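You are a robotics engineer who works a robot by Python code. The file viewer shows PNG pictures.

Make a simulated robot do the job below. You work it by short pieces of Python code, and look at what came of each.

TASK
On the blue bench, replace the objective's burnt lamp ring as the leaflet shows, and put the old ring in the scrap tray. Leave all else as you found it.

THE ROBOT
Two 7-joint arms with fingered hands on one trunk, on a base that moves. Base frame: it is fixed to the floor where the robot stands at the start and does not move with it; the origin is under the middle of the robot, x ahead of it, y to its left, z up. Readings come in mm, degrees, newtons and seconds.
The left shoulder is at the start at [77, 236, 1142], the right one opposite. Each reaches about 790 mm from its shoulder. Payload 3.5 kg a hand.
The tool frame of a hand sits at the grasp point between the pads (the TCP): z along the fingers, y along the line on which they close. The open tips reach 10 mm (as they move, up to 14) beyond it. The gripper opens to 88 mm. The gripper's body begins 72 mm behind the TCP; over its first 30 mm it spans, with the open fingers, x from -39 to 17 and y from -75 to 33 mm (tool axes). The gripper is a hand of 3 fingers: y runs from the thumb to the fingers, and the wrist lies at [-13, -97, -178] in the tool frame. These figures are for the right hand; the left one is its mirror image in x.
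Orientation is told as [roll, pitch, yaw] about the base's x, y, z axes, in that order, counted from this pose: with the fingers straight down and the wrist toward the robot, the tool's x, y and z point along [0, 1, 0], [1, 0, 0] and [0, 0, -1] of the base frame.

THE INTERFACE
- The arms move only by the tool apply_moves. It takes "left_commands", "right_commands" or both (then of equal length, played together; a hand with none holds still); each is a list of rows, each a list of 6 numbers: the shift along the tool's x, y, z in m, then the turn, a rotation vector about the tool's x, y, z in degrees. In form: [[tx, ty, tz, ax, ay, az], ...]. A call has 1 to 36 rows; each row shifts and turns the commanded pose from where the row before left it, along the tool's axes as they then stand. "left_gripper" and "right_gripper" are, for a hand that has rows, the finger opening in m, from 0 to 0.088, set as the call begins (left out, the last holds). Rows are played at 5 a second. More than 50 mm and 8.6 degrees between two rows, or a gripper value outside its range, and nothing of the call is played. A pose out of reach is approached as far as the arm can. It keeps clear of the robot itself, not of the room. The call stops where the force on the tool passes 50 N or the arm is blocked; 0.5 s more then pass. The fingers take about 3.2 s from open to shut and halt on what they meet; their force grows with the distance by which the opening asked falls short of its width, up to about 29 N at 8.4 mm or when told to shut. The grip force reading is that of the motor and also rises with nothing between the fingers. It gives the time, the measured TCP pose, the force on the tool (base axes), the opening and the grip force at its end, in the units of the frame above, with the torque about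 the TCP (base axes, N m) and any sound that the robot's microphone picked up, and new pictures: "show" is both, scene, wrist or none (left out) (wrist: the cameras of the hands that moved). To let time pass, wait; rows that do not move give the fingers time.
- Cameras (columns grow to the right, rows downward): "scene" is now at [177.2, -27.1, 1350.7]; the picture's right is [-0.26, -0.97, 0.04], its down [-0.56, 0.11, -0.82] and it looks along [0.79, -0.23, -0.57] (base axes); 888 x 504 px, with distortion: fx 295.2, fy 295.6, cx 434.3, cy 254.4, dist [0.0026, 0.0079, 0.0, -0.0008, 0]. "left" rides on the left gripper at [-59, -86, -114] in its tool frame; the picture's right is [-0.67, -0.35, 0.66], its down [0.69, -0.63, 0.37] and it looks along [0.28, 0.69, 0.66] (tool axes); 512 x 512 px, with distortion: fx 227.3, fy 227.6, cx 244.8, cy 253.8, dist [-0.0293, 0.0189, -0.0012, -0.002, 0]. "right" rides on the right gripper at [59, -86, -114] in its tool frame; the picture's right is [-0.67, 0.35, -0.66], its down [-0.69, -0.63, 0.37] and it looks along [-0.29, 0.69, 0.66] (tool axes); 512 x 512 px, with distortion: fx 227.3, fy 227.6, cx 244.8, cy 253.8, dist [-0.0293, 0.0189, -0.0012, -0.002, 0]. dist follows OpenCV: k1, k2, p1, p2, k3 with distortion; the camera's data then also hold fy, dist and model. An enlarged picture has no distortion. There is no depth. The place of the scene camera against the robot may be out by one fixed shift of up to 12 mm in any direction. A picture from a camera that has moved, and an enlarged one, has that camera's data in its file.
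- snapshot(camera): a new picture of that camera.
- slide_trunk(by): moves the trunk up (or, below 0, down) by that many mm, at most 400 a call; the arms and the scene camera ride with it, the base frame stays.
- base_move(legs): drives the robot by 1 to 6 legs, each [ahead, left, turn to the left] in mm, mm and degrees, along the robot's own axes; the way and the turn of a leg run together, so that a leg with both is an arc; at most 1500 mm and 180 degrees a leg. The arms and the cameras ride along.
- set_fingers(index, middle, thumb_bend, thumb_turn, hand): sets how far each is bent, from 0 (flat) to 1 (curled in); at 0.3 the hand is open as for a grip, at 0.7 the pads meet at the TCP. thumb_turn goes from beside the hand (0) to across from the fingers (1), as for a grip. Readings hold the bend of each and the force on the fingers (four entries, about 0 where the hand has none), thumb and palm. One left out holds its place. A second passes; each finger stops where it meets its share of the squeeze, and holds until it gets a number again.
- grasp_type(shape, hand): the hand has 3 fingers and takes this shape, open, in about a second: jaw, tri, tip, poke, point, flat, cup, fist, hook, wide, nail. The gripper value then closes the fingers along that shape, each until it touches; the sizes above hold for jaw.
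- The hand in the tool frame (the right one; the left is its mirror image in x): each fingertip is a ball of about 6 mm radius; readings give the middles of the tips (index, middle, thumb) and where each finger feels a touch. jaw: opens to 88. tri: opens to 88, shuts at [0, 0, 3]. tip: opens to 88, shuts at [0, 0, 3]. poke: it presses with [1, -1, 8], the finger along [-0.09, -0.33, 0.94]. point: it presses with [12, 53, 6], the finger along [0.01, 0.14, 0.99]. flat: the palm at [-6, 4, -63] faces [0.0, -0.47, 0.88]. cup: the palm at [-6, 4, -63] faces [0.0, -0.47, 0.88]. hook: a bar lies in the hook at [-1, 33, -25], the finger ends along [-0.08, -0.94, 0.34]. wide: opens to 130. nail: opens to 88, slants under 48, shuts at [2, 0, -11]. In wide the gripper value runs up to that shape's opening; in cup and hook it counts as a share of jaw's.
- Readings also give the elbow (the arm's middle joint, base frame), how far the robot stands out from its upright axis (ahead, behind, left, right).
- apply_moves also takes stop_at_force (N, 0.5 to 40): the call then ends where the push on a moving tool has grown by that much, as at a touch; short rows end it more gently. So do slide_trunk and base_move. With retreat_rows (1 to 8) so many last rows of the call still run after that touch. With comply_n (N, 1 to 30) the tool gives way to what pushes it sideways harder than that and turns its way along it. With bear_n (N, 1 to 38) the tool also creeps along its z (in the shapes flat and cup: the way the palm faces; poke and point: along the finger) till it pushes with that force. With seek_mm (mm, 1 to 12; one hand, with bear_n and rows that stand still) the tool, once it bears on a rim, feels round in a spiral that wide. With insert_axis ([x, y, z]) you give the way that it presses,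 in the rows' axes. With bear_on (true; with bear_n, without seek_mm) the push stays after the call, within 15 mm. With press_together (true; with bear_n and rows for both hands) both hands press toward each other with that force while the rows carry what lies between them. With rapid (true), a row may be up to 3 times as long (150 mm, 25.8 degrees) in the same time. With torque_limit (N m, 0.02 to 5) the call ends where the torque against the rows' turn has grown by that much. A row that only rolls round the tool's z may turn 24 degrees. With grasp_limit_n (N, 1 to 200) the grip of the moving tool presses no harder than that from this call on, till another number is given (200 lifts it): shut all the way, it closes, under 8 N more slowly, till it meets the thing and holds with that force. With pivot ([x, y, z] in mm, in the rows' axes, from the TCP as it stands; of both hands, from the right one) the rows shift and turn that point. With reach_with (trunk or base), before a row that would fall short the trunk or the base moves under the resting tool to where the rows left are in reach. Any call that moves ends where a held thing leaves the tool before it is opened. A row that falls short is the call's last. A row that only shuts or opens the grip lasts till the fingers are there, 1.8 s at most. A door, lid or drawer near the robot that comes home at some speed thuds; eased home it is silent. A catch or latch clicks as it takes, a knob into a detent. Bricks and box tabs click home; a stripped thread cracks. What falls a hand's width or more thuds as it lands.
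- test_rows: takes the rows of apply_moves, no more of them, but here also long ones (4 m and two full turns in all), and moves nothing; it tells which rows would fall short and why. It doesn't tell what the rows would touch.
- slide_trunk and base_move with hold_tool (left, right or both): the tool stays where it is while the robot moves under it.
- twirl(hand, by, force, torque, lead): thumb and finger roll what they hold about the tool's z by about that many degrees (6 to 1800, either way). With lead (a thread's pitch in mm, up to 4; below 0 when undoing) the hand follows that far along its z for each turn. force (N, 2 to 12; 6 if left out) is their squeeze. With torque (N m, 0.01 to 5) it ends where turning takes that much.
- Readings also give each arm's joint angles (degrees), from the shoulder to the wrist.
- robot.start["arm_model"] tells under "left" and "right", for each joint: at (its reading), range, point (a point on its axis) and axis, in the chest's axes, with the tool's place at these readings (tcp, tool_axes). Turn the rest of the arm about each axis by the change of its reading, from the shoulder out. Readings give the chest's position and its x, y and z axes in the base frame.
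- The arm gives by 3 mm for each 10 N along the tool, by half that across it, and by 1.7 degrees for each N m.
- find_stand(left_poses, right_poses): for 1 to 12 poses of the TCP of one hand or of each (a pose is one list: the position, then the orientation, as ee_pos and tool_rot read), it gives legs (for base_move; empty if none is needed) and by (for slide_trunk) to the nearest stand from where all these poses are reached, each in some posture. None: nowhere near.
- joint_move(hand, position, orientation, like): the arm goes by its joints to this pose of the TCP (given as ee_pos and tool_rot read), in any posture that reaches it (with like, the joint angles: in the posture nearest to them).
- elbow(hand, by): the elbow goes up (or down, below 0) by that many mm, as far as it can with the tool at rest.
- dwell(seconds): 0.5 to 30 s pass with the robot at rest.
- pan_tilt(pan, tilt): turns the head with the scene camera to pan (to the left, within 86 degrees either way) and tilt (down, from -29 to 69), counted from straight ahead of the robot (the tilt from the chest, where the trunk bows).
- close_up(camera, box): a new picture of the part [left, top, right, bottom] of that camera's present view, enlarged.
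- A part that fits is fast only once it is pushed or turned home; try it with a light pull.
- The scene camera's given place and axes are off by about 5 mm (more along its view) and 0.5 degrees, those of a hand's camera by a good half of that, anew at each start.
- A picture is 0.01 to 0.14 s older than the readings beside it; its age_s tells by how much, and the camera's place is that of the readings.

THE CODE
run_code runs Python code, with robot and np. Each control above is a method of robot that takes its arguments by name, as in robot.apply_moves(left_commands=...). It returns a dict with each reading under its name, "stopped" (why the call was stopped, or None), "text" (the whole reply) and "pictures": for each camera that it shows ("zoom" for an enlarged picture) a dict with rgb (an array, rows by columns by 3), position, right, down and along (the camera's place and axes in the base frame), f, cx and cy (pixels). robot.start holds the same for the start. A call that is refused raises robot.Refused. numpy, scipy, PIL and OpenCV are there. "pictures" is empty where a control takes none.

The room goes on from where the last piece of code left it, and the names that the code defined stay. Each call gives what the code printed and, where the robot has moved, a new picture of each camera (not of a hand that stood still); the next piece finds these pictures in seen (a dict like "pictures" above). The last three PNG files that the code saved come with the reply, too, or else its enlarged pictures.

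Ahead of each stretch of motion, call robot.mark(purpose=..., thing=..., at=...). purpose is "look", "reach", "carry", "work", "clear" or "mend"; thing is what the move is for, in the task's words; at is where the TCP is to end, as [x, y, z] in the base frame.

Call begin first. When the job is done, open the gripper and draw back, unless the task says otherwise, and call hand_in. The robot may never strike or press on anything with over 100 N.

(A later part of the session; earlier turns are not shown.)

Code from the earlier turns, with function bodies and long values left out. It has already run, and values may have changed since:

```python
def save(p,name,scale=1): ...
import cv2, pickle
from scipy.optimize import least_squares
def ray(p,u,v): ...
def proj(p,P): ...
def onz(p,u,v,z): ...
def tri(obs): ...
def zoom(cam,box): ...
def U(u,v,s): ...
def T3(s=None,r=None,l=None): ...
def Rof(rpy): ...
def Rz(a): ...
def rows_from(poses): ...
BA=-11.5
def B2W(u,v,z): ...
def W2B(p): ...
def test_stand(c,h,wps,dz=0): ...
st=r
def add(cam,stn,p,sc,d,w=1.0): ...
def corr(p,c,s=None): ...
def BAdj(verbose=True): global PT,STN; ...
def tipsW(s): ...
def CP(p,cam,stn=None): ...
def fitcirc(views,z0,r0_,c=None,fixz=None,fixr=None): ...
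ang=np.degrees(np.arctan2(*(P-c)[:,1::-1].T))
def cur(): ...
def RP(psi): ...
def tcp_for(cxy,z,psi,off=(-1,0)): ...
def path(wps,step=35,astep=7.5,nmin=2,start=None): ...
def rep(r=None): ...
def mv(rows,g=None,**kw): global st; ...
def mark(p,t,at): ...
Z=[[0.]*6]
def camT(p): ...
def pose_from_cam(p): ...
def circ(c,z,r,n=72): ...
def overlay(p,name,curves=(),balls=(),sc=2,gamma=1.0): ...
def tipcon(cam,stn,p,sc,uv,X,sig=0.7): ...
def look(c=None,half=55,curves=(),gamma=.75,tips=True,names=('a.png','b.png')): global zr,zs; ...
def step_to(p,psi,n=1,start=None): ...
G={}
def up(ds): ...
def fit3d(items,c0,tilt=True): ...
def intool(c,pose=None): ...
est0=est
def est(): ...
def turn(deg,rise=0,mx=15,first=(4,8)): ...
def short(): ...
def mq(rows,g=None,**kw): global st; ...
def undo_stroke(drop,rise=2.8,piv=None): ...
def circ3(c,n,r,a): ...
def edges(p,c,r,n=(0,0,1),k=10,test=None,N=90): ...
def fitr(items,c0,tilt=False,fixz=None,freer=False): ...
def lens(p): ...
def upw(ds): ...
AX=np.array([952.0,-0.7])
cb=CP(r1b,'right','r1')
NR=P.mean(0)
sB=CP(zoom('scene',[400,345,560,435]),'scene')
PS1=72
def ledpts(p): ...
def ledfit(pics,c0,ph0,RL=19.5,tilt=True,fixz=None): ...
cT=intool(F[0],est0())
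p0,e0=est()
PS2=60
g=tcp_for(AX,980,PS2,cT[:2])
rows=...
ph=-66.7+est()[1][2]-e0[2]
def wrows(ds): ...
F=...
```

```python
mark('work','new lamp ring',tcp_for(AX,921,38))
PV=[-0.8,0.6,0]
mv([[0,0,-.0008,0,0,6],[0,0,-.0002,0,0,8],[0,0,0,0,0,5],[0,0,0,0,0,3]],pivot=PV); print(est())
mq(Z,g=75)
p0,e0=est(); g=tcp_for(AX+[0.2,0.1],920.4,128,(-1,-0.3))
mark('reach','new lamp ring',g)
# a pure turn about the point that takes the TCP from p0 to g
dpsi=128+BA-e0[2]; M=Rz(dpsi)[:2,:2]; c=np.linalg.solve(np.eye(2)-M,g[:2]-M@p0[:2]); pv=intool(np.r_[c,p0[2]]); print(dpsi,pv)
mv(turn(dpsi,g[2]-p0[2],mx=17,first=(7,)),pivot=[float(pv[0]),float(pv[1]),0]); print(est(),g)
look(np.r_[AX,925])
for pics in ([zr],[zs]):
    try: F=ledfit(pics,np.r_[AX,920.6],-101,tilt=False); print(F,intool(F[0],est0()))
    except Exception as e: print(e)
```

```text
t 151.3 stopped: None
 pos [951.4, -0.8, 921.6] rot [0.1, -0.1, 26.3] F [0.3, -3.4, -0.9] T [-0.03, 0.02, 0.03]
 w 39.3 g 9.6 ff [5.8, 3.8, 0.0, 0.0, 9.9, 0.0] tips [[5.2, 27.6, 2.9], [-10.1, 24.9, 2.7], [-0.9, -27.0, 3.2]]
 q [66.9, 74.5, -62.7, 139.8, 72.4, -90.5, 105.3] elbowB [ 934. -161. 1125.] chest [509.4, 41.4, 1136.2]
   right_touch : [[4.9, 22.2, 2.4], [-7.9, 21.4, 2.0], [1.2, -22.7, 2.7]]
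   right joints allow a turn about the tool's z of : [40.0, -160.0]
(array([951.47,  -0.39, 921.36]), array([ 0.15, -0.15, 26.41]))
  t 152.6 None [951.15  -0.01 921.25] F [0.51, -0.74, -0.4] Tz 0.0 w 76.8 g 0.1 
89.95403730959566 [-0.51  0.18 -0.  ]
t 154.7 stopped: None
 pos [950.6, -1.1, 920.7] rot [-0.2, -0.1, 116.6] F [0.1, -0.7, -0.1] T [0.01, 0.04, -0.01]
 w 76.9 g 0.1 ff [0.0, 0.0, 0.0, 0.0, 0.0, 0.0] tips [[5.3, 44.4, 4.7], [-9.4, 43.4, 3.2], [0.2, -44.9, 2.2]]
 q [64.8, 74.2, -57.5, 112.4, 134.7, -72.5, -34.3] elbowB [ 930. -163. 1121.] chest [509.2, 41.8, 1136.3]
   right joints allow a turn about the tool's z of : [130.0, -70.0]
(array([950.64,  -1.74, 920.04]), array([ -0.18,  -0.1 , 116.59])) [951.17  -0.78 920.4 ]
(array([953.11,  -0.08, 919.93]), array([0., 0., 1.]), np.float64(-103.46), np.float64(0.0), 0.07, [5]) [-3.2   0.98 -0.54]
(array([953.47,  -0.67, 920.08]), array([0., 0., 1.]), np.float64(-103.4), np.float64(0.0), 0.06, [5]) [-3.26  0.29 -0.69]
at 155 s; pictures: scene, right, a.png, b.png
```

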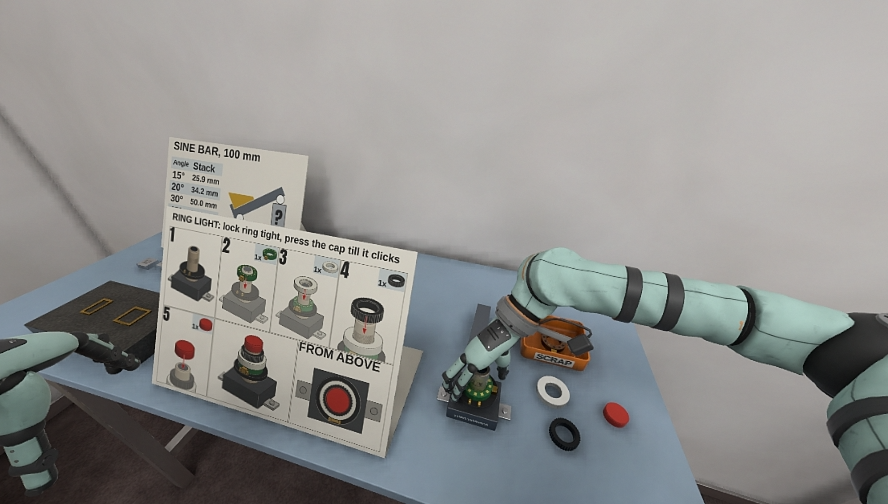

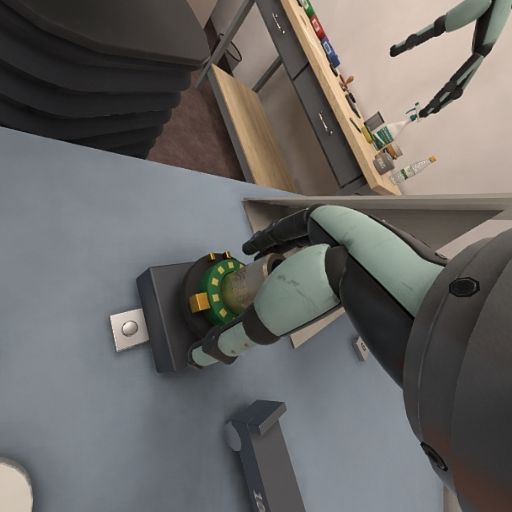

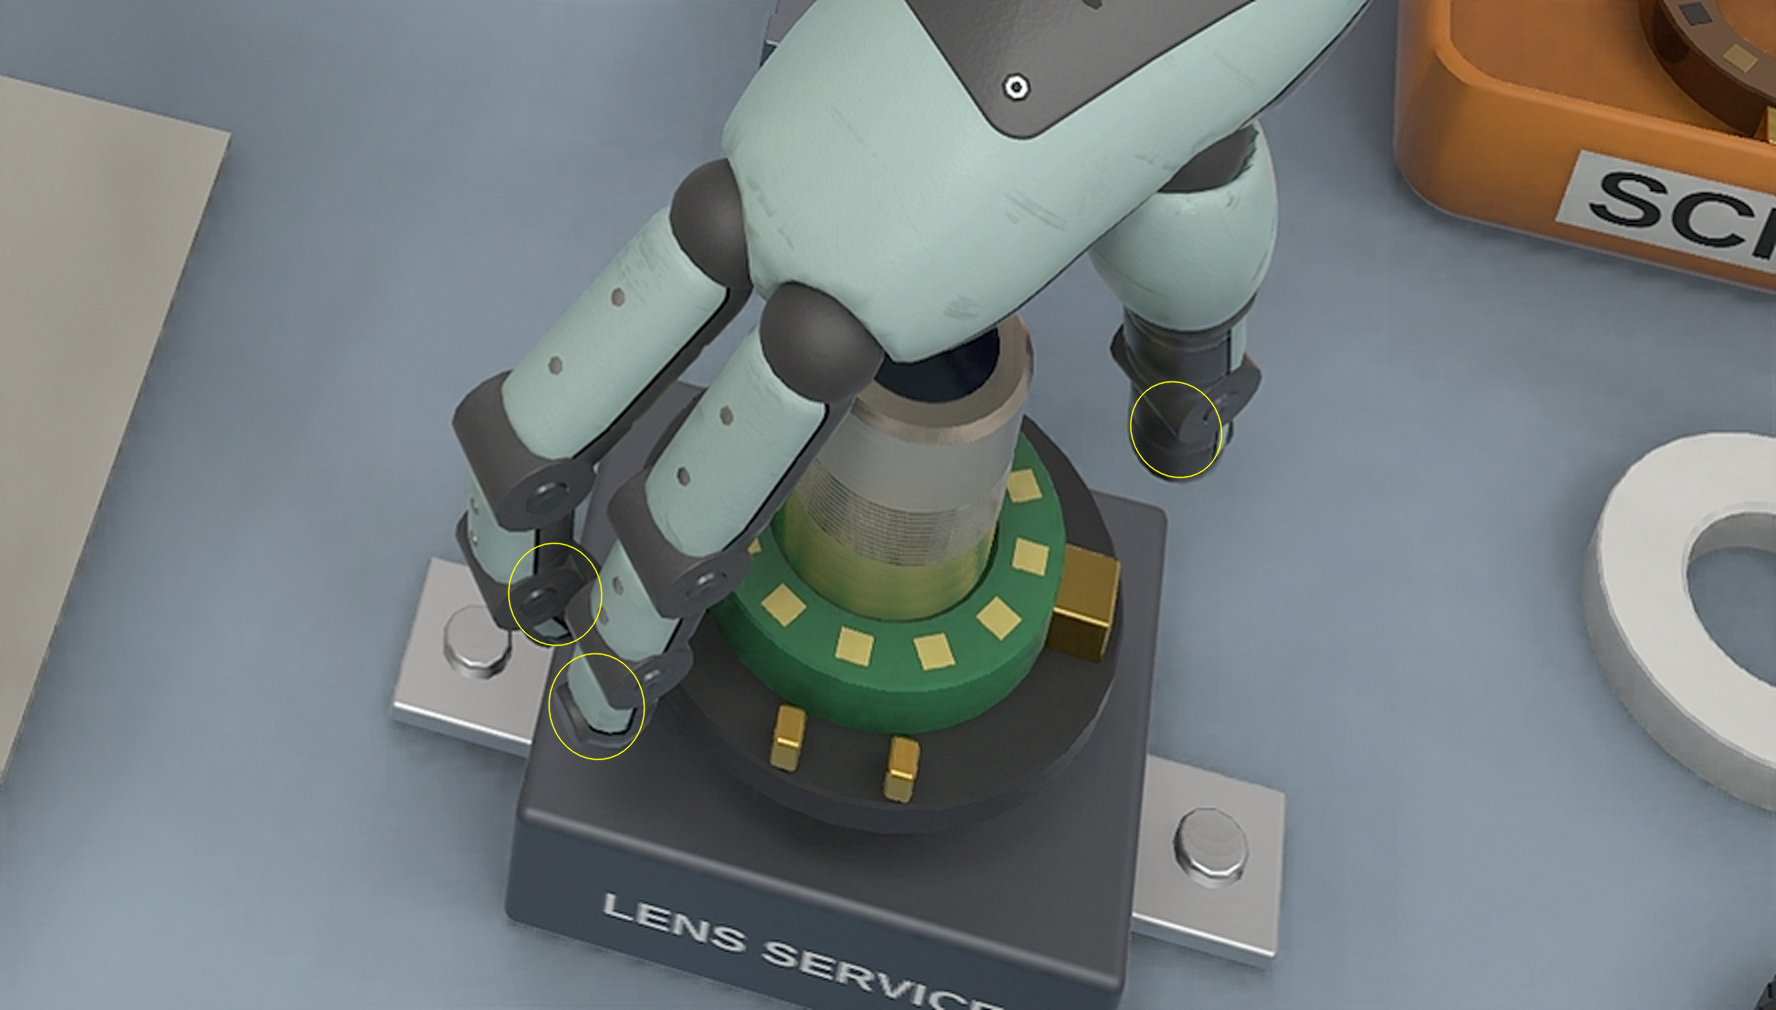

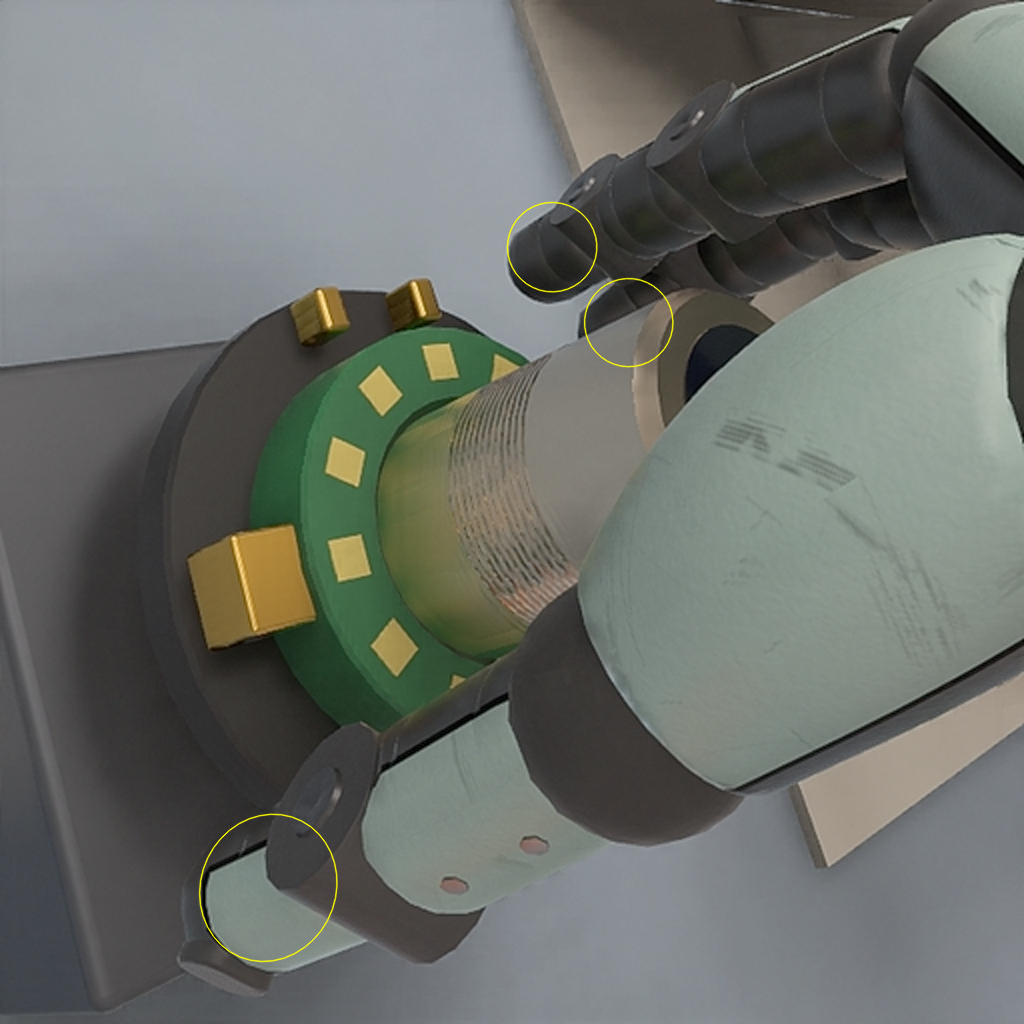

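```python
cB=lens(sB)[0]; pa,pb=[onz(sB,*U(*q,2),915) for q in [(773,621),(878,650)]]
m=(pa+pb)/2-cB; print(cB,np.linalg.norm(pa-pb),np.linalg.norm(m[:2]),np.degrees(np.arctan2(m[1],m[0])),np.degrees(np.arctan2(*(pa-pb)[1::-1]))+90)
mark('work','new lamp ring',tcp_for(AX,921,40))
mv([[-.0021,.0003,-.0004,0,0,0]]+Z*8,g=0,grasp_limit_n=10)
look(np.r_[AX,925],names=('c.png','d.png')); F=ledfit([zr],np.r_[AX,920.6],-103,tilt=False); cT=intool(F[0],est0()); print(F,cT)
assert st['right_grasp_force']>6 and 35<st['right_gripper_width']<45 and F[4]<0.5
ang=-191.5-F[2]
rows=[[0,0,-.003,0,0,3],[0,0,-.003,0,0,6],[0,0,-.002,0,0,8]]+turn(ang+17,0,mx=13,first=(11,))
mv(rows,pivot=[float(cT[0])+.3,float(cT[1])-.3,0],torque_limit=0.25); print(est())
look(np.r_[AX,925])
for pics in ([zr],[zs]):
    try: F=ledfit(pics,np.r_[AX,928.6],-191.5,tilt=False); print(F,intool(F[0],est0()))
    except Exception as e: print(e)
```

```text
[952.38  -0.73 960.4 ] 14.404314001447045 27.620313356373167 169.05020601919873 168.94037102244096
t 156.9 stopped: None
 pos [953.3, 1.3, 921.4] rot [-0.1, -0.1, 116.5] F [-0.7, -0.2, 0.3] T [-0.01, 0.01, 0.03]
 w 43.9 g 5.1 ff [0.6, 0.3, 0.0, 0.1, 1.1, 0.1] tips [[5.3, 27.7, 4.7], [-9.2, 26.6, 4.6], [-0.5, -28.8, 2.8]]
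 q [65.1, 73.8, -57.6, 111.8, 134.8, -72.7, -34.2] elbowB [ 935. -158. 1122.] chest [509.5, 41.9, 1136.3]
   left_mean force : [0.04, 0.08, 0.07]
   right_mean force : [-0.07, 0.32, -0.11]
   right_touch : [[4.6, 23.0, 3.8], [-7.6, 21.5, 3.8], [0.4, -22.6, 3.2]]
   right joints allow a turn about the tool's z of : [130.0, -60.0]
(array([952.49,   0.47, 921.09]), array([0., 0., 1.]), np.float64(-104.29), np.float64(0.0), 0.03, [5]) [-0.11  0.55 -0.4 ]
Traceback (most recent call last):
  File "code44", line 7, in <module>
    assert st['right_grasp_force']>6 and 35<st['right_gripper_width']<45 and F[4]<0.5
           ^^^^^^^^^^^^^^^^^^^^^^^^^^^^^^^^^^^^^^^^^^^^^^^^^^^^^^^^^^^^^^^^^^^^^^^^^^
AssertionError
at 157 s; pictures: scene, right, c.png, d.png
```

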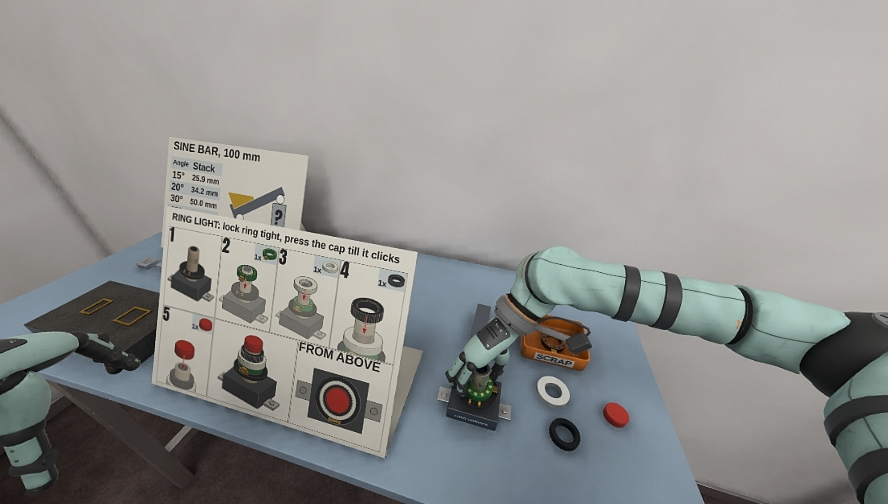

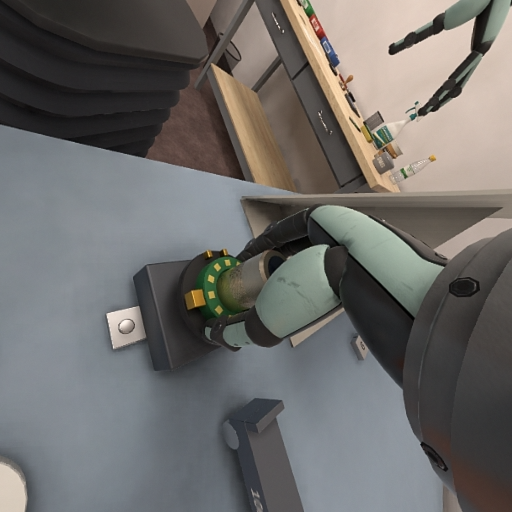

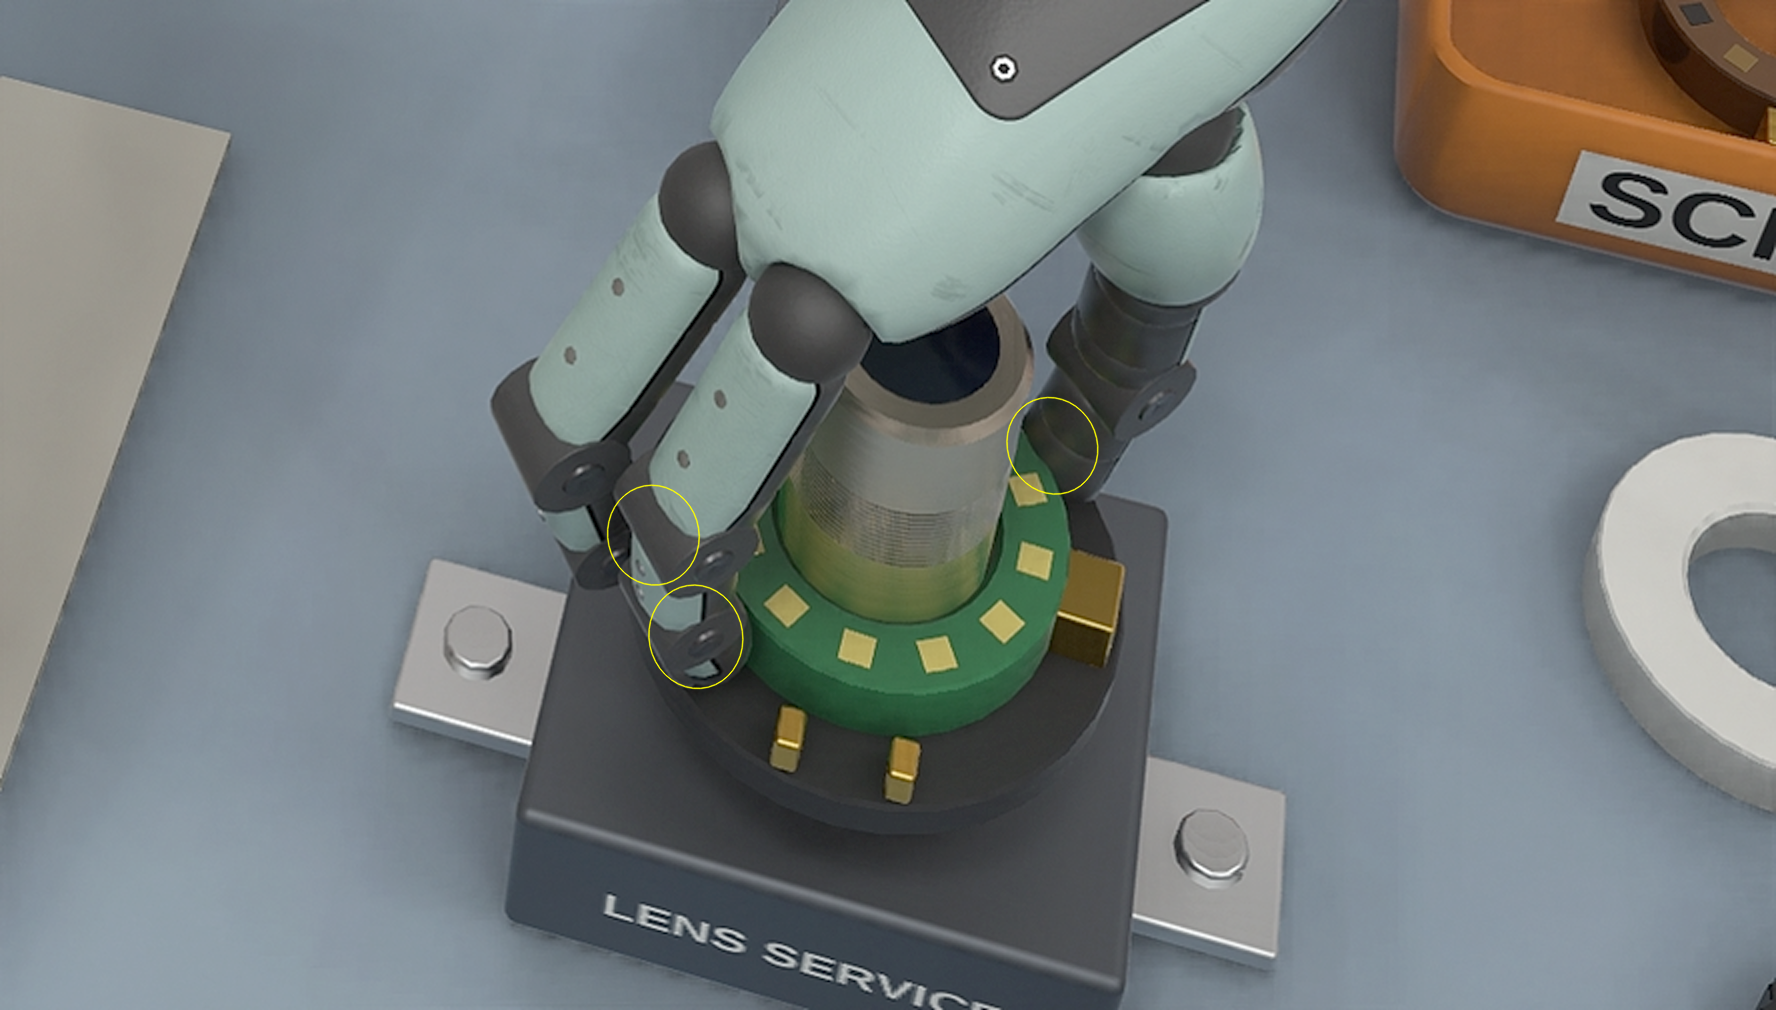

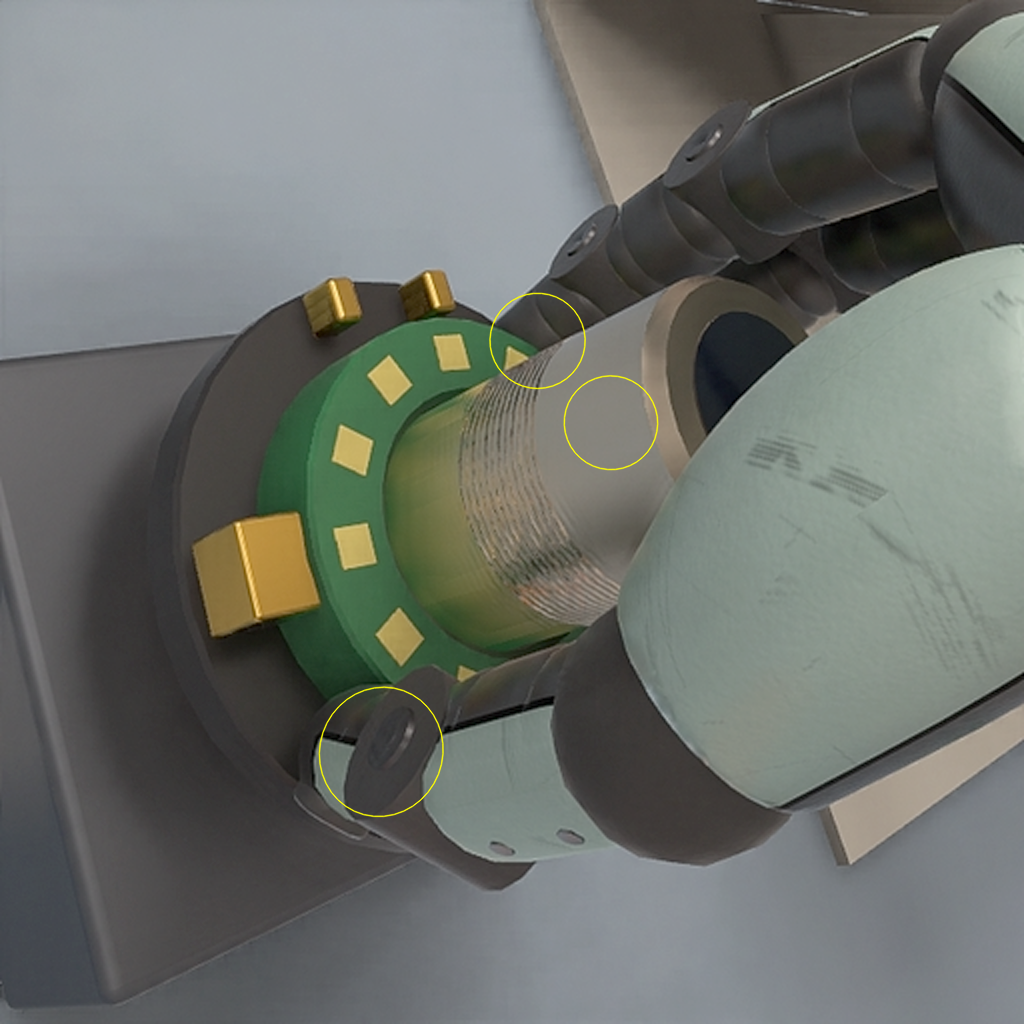

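```python
ang=-191.2-F[2]
rows=Z*2+[[0,0,-.003,0,0,3],[0,0,-.003,0,0,6],[0,0,-.002,0,0,8]]+turn(ang+17,0,mx=13,first=(11,))
mv(rows,pivot=[-0.2,0.2,0],torque_limit=0.25); print(est())
look(np.r_[AX,925])
for pics in ([zr],[zs]):
    try: F=ledfit(pics,np.r_[AX,928.6],-191.5,tilt=False); print(F,intool(F[0],est0()))
    except Exception as e: print(e)
```

```text
t 159.7 stopped: None
 pos [952.9, 0.1, 928.8] rot [0.3, -0.3, 29.5] F [-0.2, -3.3, 0.1] T [-0.01, 0.02, 0.01]
 w 39.3 g 10.3 ff [5.3, 3.3, 0.0, 0.0, 10.6, 0.0] tips [[4.8, 25.4, 3.1], [-8.8, 25.2, 3.2], [-1.9, -28.1, 2.4]]
 q [69.3, 76.6, -64.2, 139.7, 72.5, -85.6, 100.7] elbowB [ 930. -165. 1135.] chest [509.0, 41.4, 1136.3]
   right_touch : [[3.4, 21.8, 3.3], [-8.0, 21.7, 3.6], [-0.9, -24.1, 2.7]]
   right joints allow a turn about the tool's z of : [40.0, -150.0]
(array([953.06,  -0.3 , 928.45]), array([ 0.26, -0.37, 29.48]))
(array([953.15,  -1.95, 928.88]), array([0., 0., 1.]), np.float64(-189.53), np.float64(0.0), 0.08, [4]) [-1.05 -0.66 -0.78]
(array([953.43,  -0.62, 928.62]), array([0., 0., 1.]), np.float64(-189.46), np.float64(0.0), 0.1, [6]) [-0.03  0.23 -0.51]
at 160 s; pictures: scene, right, a.png, b.png
```

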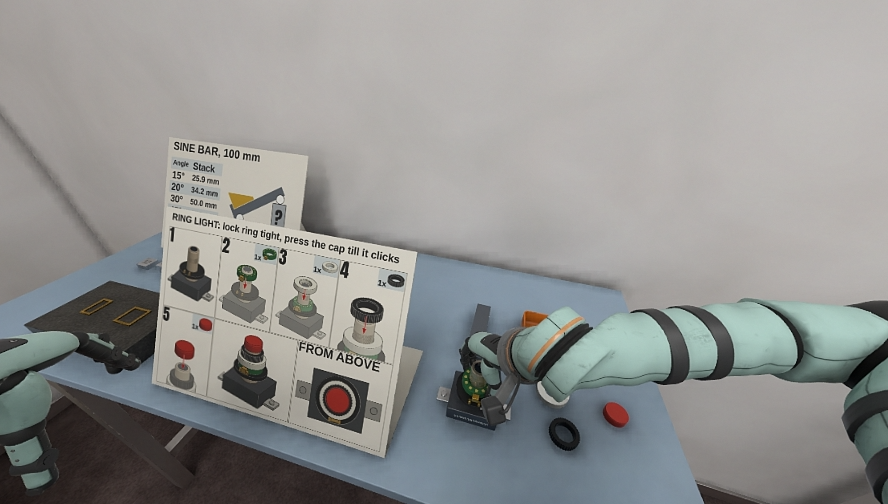

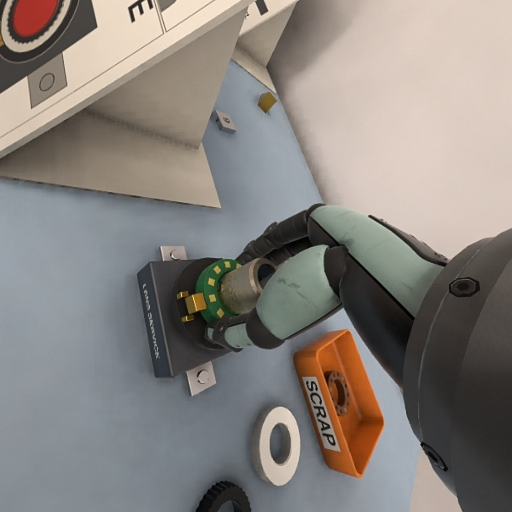

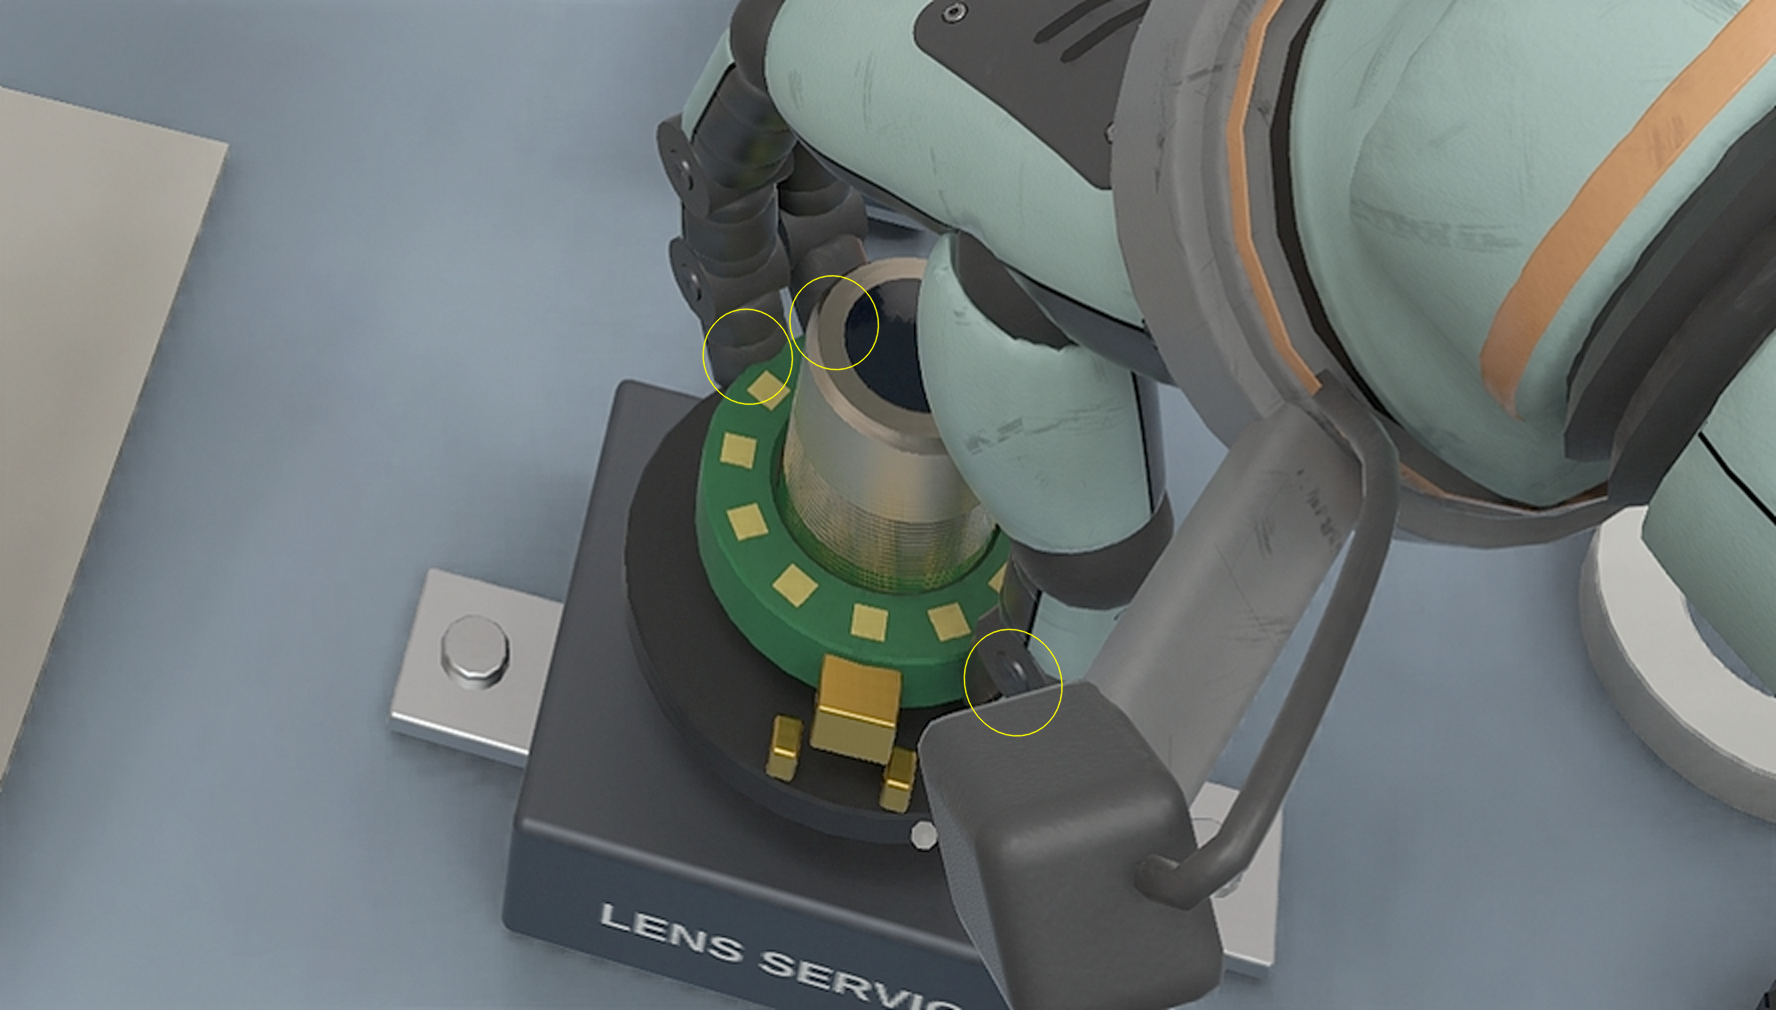

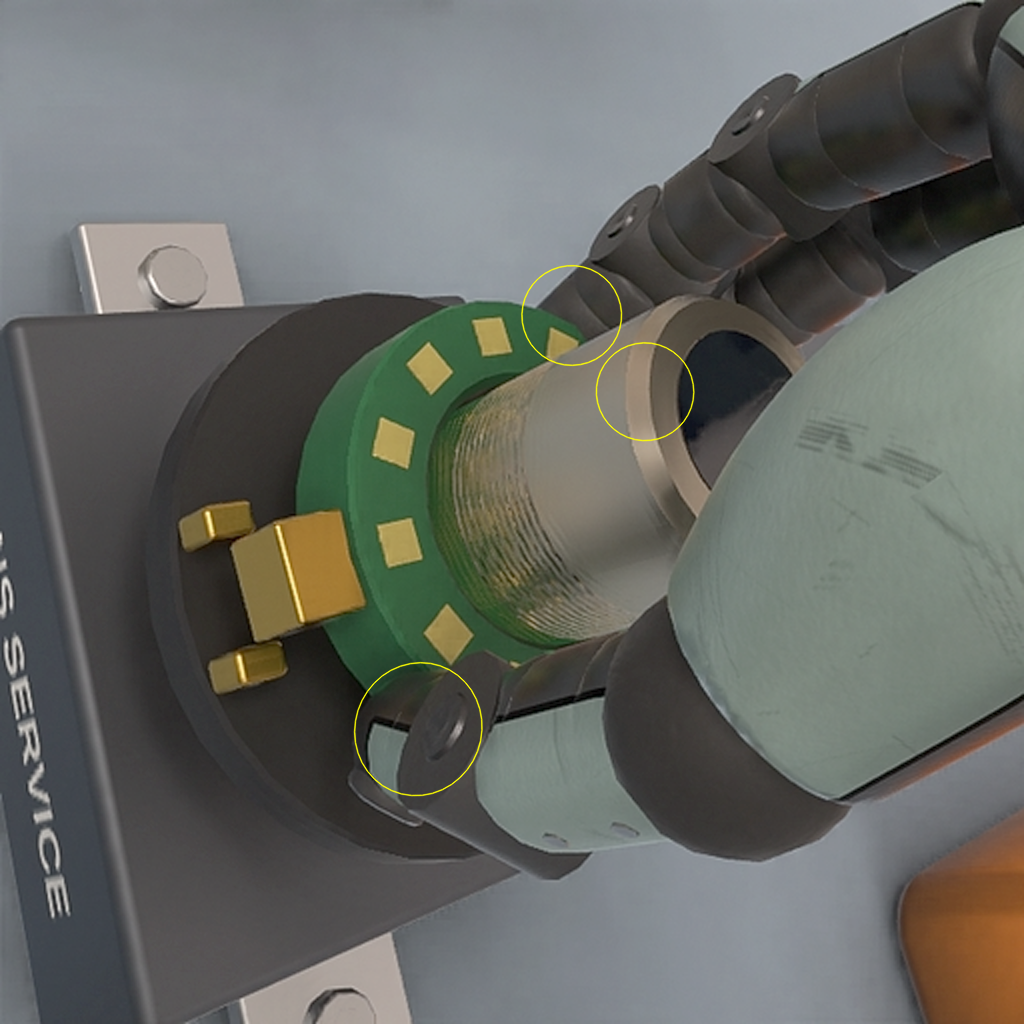

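```python
rows=wrows([(0,-0.7,-1.0),(0,0,-1.2),(0,0,-1.8),(0,0,-1.8),(0,0,-1.5),(0,0,-1.2),(0,0,-1),(0,0,-1)])
rows[0][5]=1.3
mv(rows,stop_at_force=3.5); print(est())
look(np.r_[AX,925])
for pics in ([zr],[zs]):
    try: F=ledfit(pics,np.r_[AX,921],-191.5); print(F,intool(F[0],est0()))
    except Exception as e: print(e)
```

```text
t 161.9 stopped: stopped in row 8 (right hand): the force on the tool changed by as much as was asked; the commanded pose now lies on the row's line, as far along as the tool got
 pos [952.5, 1.0, 919.4] rot [-0.3, -0.1, 28.5] F [0.3, -0.7, -0.9] T [0.01, 0.01, -0.04]
 w 39.0 g 10.0 ff [6.2, 3.1, 0.0, 0.0, 9.3, 0.1] tips [[4.2, 25.4, 3.7], [-9.4, 25.0, 3.1], [1.0, -28.0, 3.3]]
 q [68.5, 75.7, -64.9, 139.7, 71.3, -87.0, 102.4] elbowB [ 933. -158. 1137.] chest [509.4, 41.6, 1136.2]
   right_touch : [[4.9, 21.7, 3.6], [-8.3, 21.7, 2.4], [0.0, -24.4, 2.7]]
   right joints allow a turn about the tool's z of : [40.0, -150.0]
   stopped in row 8 (right hand) : the force on the tool changed by as much as was asked; the commanded pose now lies on the row's line, as far along as the tool got
(array([952.13,  -0.38, 920.11]), array([-0.22, -0.08, 28.51]))
(array([951.68,  -2.13, 921.57]), array([0.  , 0.01, 1.  ]), np.float64(-192.05), np.float64(0.0), 0.03, [5]) [-0.29 -0.26 -0.75]
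(array([953.77,  -1.03, 919.06]), array([-0.01,  0.  ,  1.  ]), np.float64(-191.82), np.float64(0.0), 0.03, [5]) [-0.31  2.1   1.75]
at 162 s; pictures: scene, right, a.png, b.png
```

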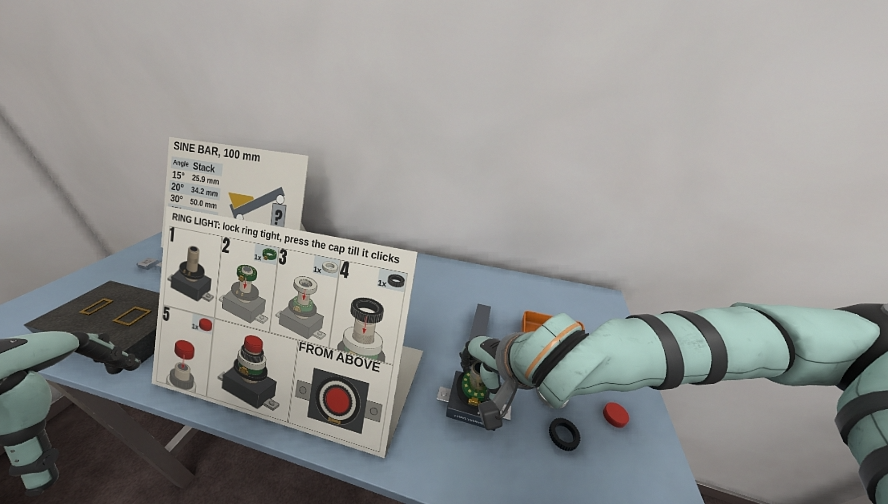

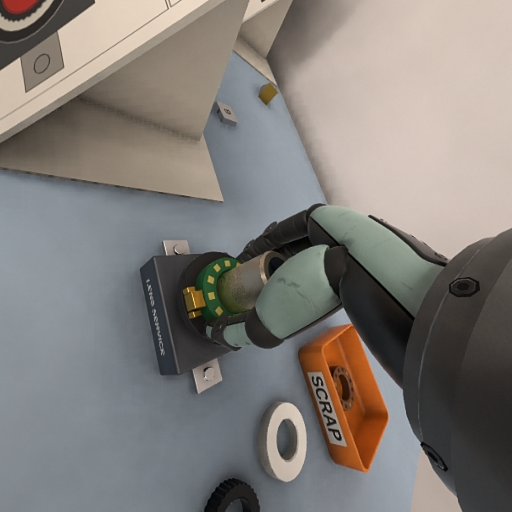

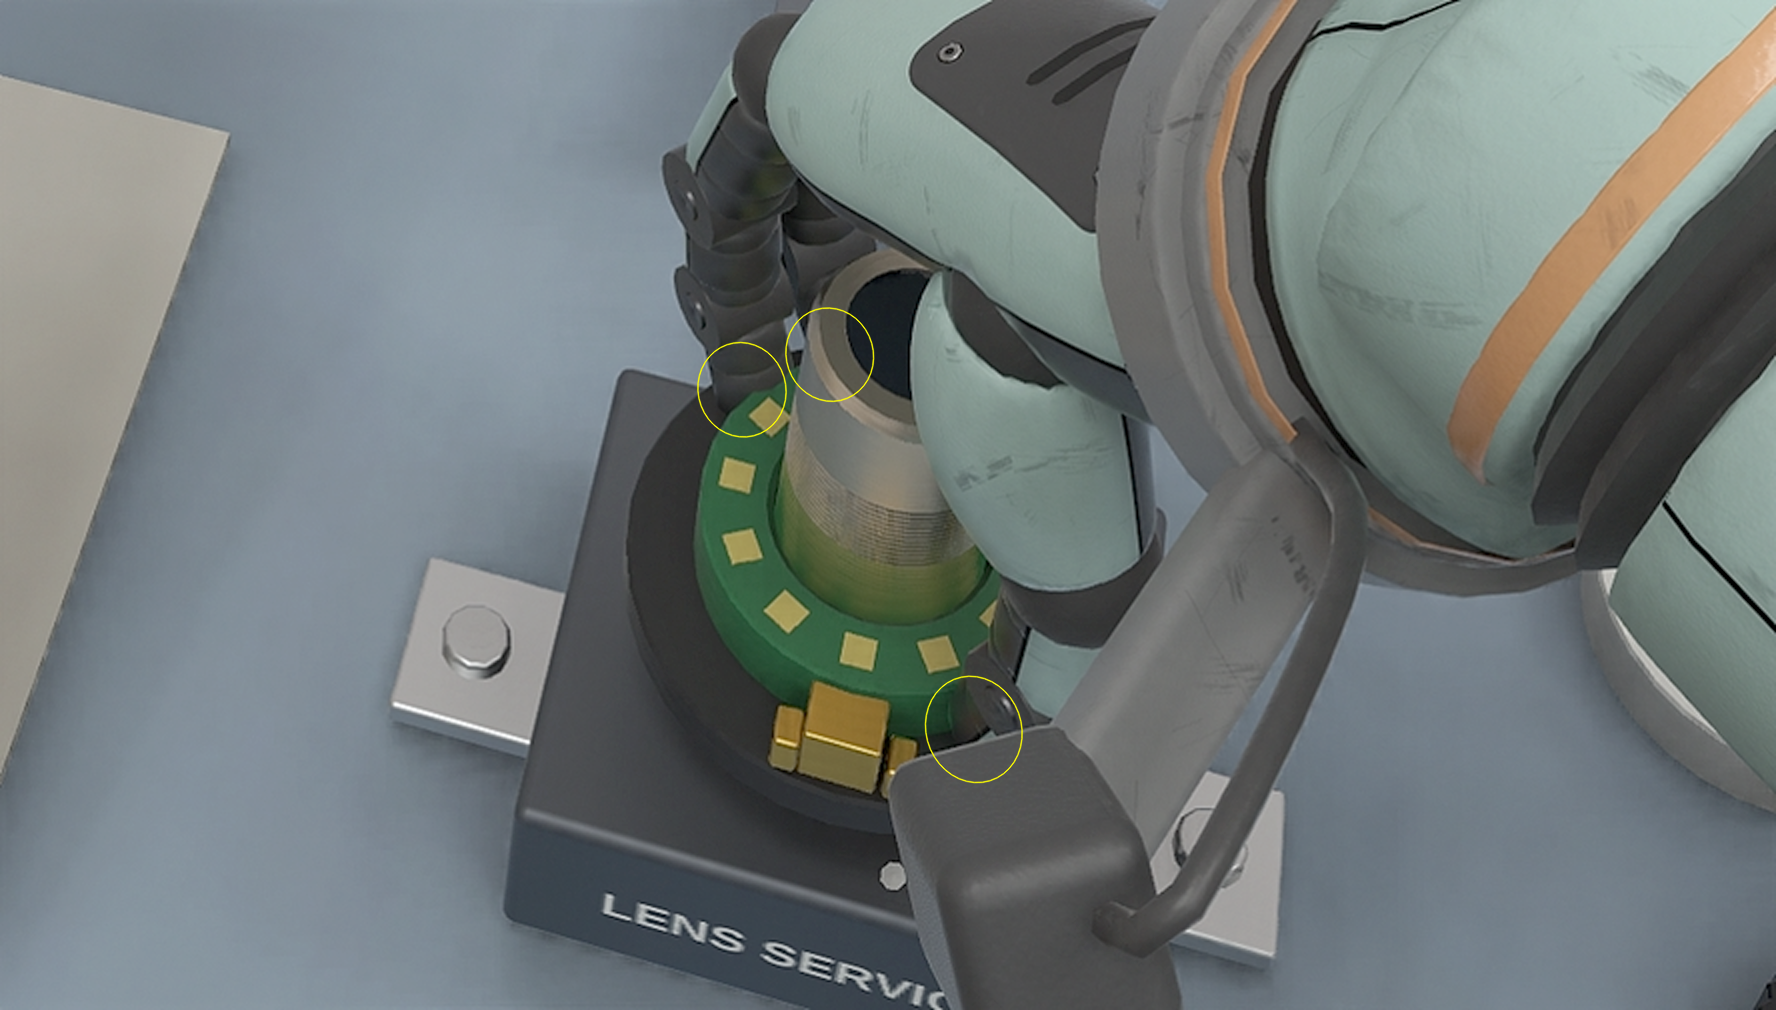

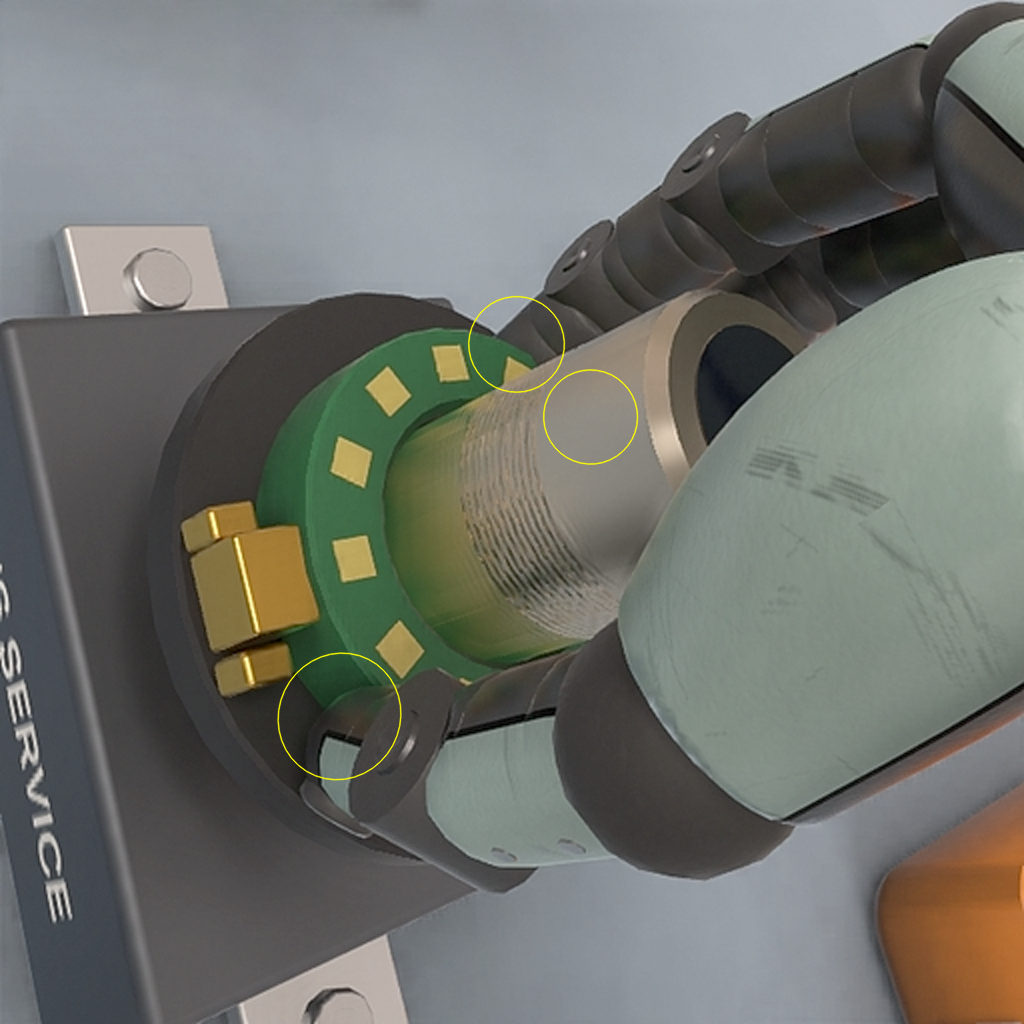

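```python
p0,e0=est()
mark('clear','new lamp ring',p0+[0,0,58])
mq(Z,g=68)
p0,e0=est(); g=G['white_down']['pose'][0].copy()
mark('reach','white diffuser ring',g)
m1=p0+[0,0,56]; m2=p0+(g-p0)*0.5; m2[2]=982; m3=p0+(g-p0)*0.95; m3[2]=930
mv(path([(m1,48),(m2,70),(m3,87),(np.r_[g[:2],893],90)],step=36,start=(p0,e0))); print(est(),g)
look(np.r_[g[:2],875])
def whitefit(p,c0,k=14,tilt=False,fixz=None):
    # inner rim on the near side and outer rim on the far side are silhouettes of the top face
    wt=lambda v: v.min()>150 and v[0]>=v[2]-3
    out=edges(p,c0,26.7,k=k,test=lambda i,o: wt(i) and not wt(o))
    dirn=np.array(c0)[:2]-p['position'][:2]; dirn/=np.linalg.norm(dirn)
    out=[q for q in out if (onz(p,*q,c0[2])[:2]-c0[:2])@dirn>3]
    inn=edges(p,c0,14.8,k=k,test=lambda i,o: wt(o) and not wt(i))
    inn=[q for q in inn if (onz(p,*q,c0[2])[:2]-c0[:2])@dirn<-5]
    return out,inn
c0=np.r_[g[:2]+[1,-1.5],870]
o,i=whitefit(zr,c0); W=fitr([(zr,o,26.7,-.3)],c0,fixz=870); print(W,fitr([(zr,i,14.8,0)],c0,fixz=870,freer=True),intool(W[0],est0()))
sC=CP(zoom('scene',[400,345,560,435]),'scene'); save(sC,'c.png',2); print(ledfit([sC],np.r_[AX,921],-191.5,tilt=False,fixz=920.8))
```

```text
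t 163.4 None [951.29  -0.91 920.09] F [0.24, -0.26, -0.19] Tz 0.0 w 70.3 g 0.0 
t 165.9 stopped: None
 pos [984.8, -137.6, 891.7] rot [0.1, -0.1, 78.1] F [0.0, -0.4, 0.3] T [0.01, 0.01, -0.04]
 w 70.3 g 0.0 ff [0.0, 0.1, 0.0, 0.0, 0.0, 0.0] tips [[4.8, 39.9, 3.7], [-8.8, 39.9, 3.6], [-0.2, -41.2, 3.4]]
 q [48.2, 100.3, -58.7, 118.0, 129.1, -41.1, -34.1] elbowB [ 857. -258. 1185.] chest [508.6, 41.2, 1136.5]
   right joints allow a turn about the tool's z of : [10.0, -240.0]
(array([ 984.54, -137.4 ,  892.1 ]), array([ 0.12, -0.12, 78.01])) [ 983.78 -136.8   869.57]
(array([ 984.58, -137.78,  870.  ]), array([0., 0., 1.]), 0.0, 0.05, 36) (array([ 983.83, -138.62,  870.  ]), array([0., 0., 1.]), -0.38, 0.06, 35) [-0.47 -0.56 22.5 ]
(array([952.65,  -0.74, 920.8 ]), array([0., 0., 1.]), np.float64(-191.59), np.float64(-0.03), 0.05, [7])
at 166 s; pictures: scene, right, a.png, b.png, c.png
```

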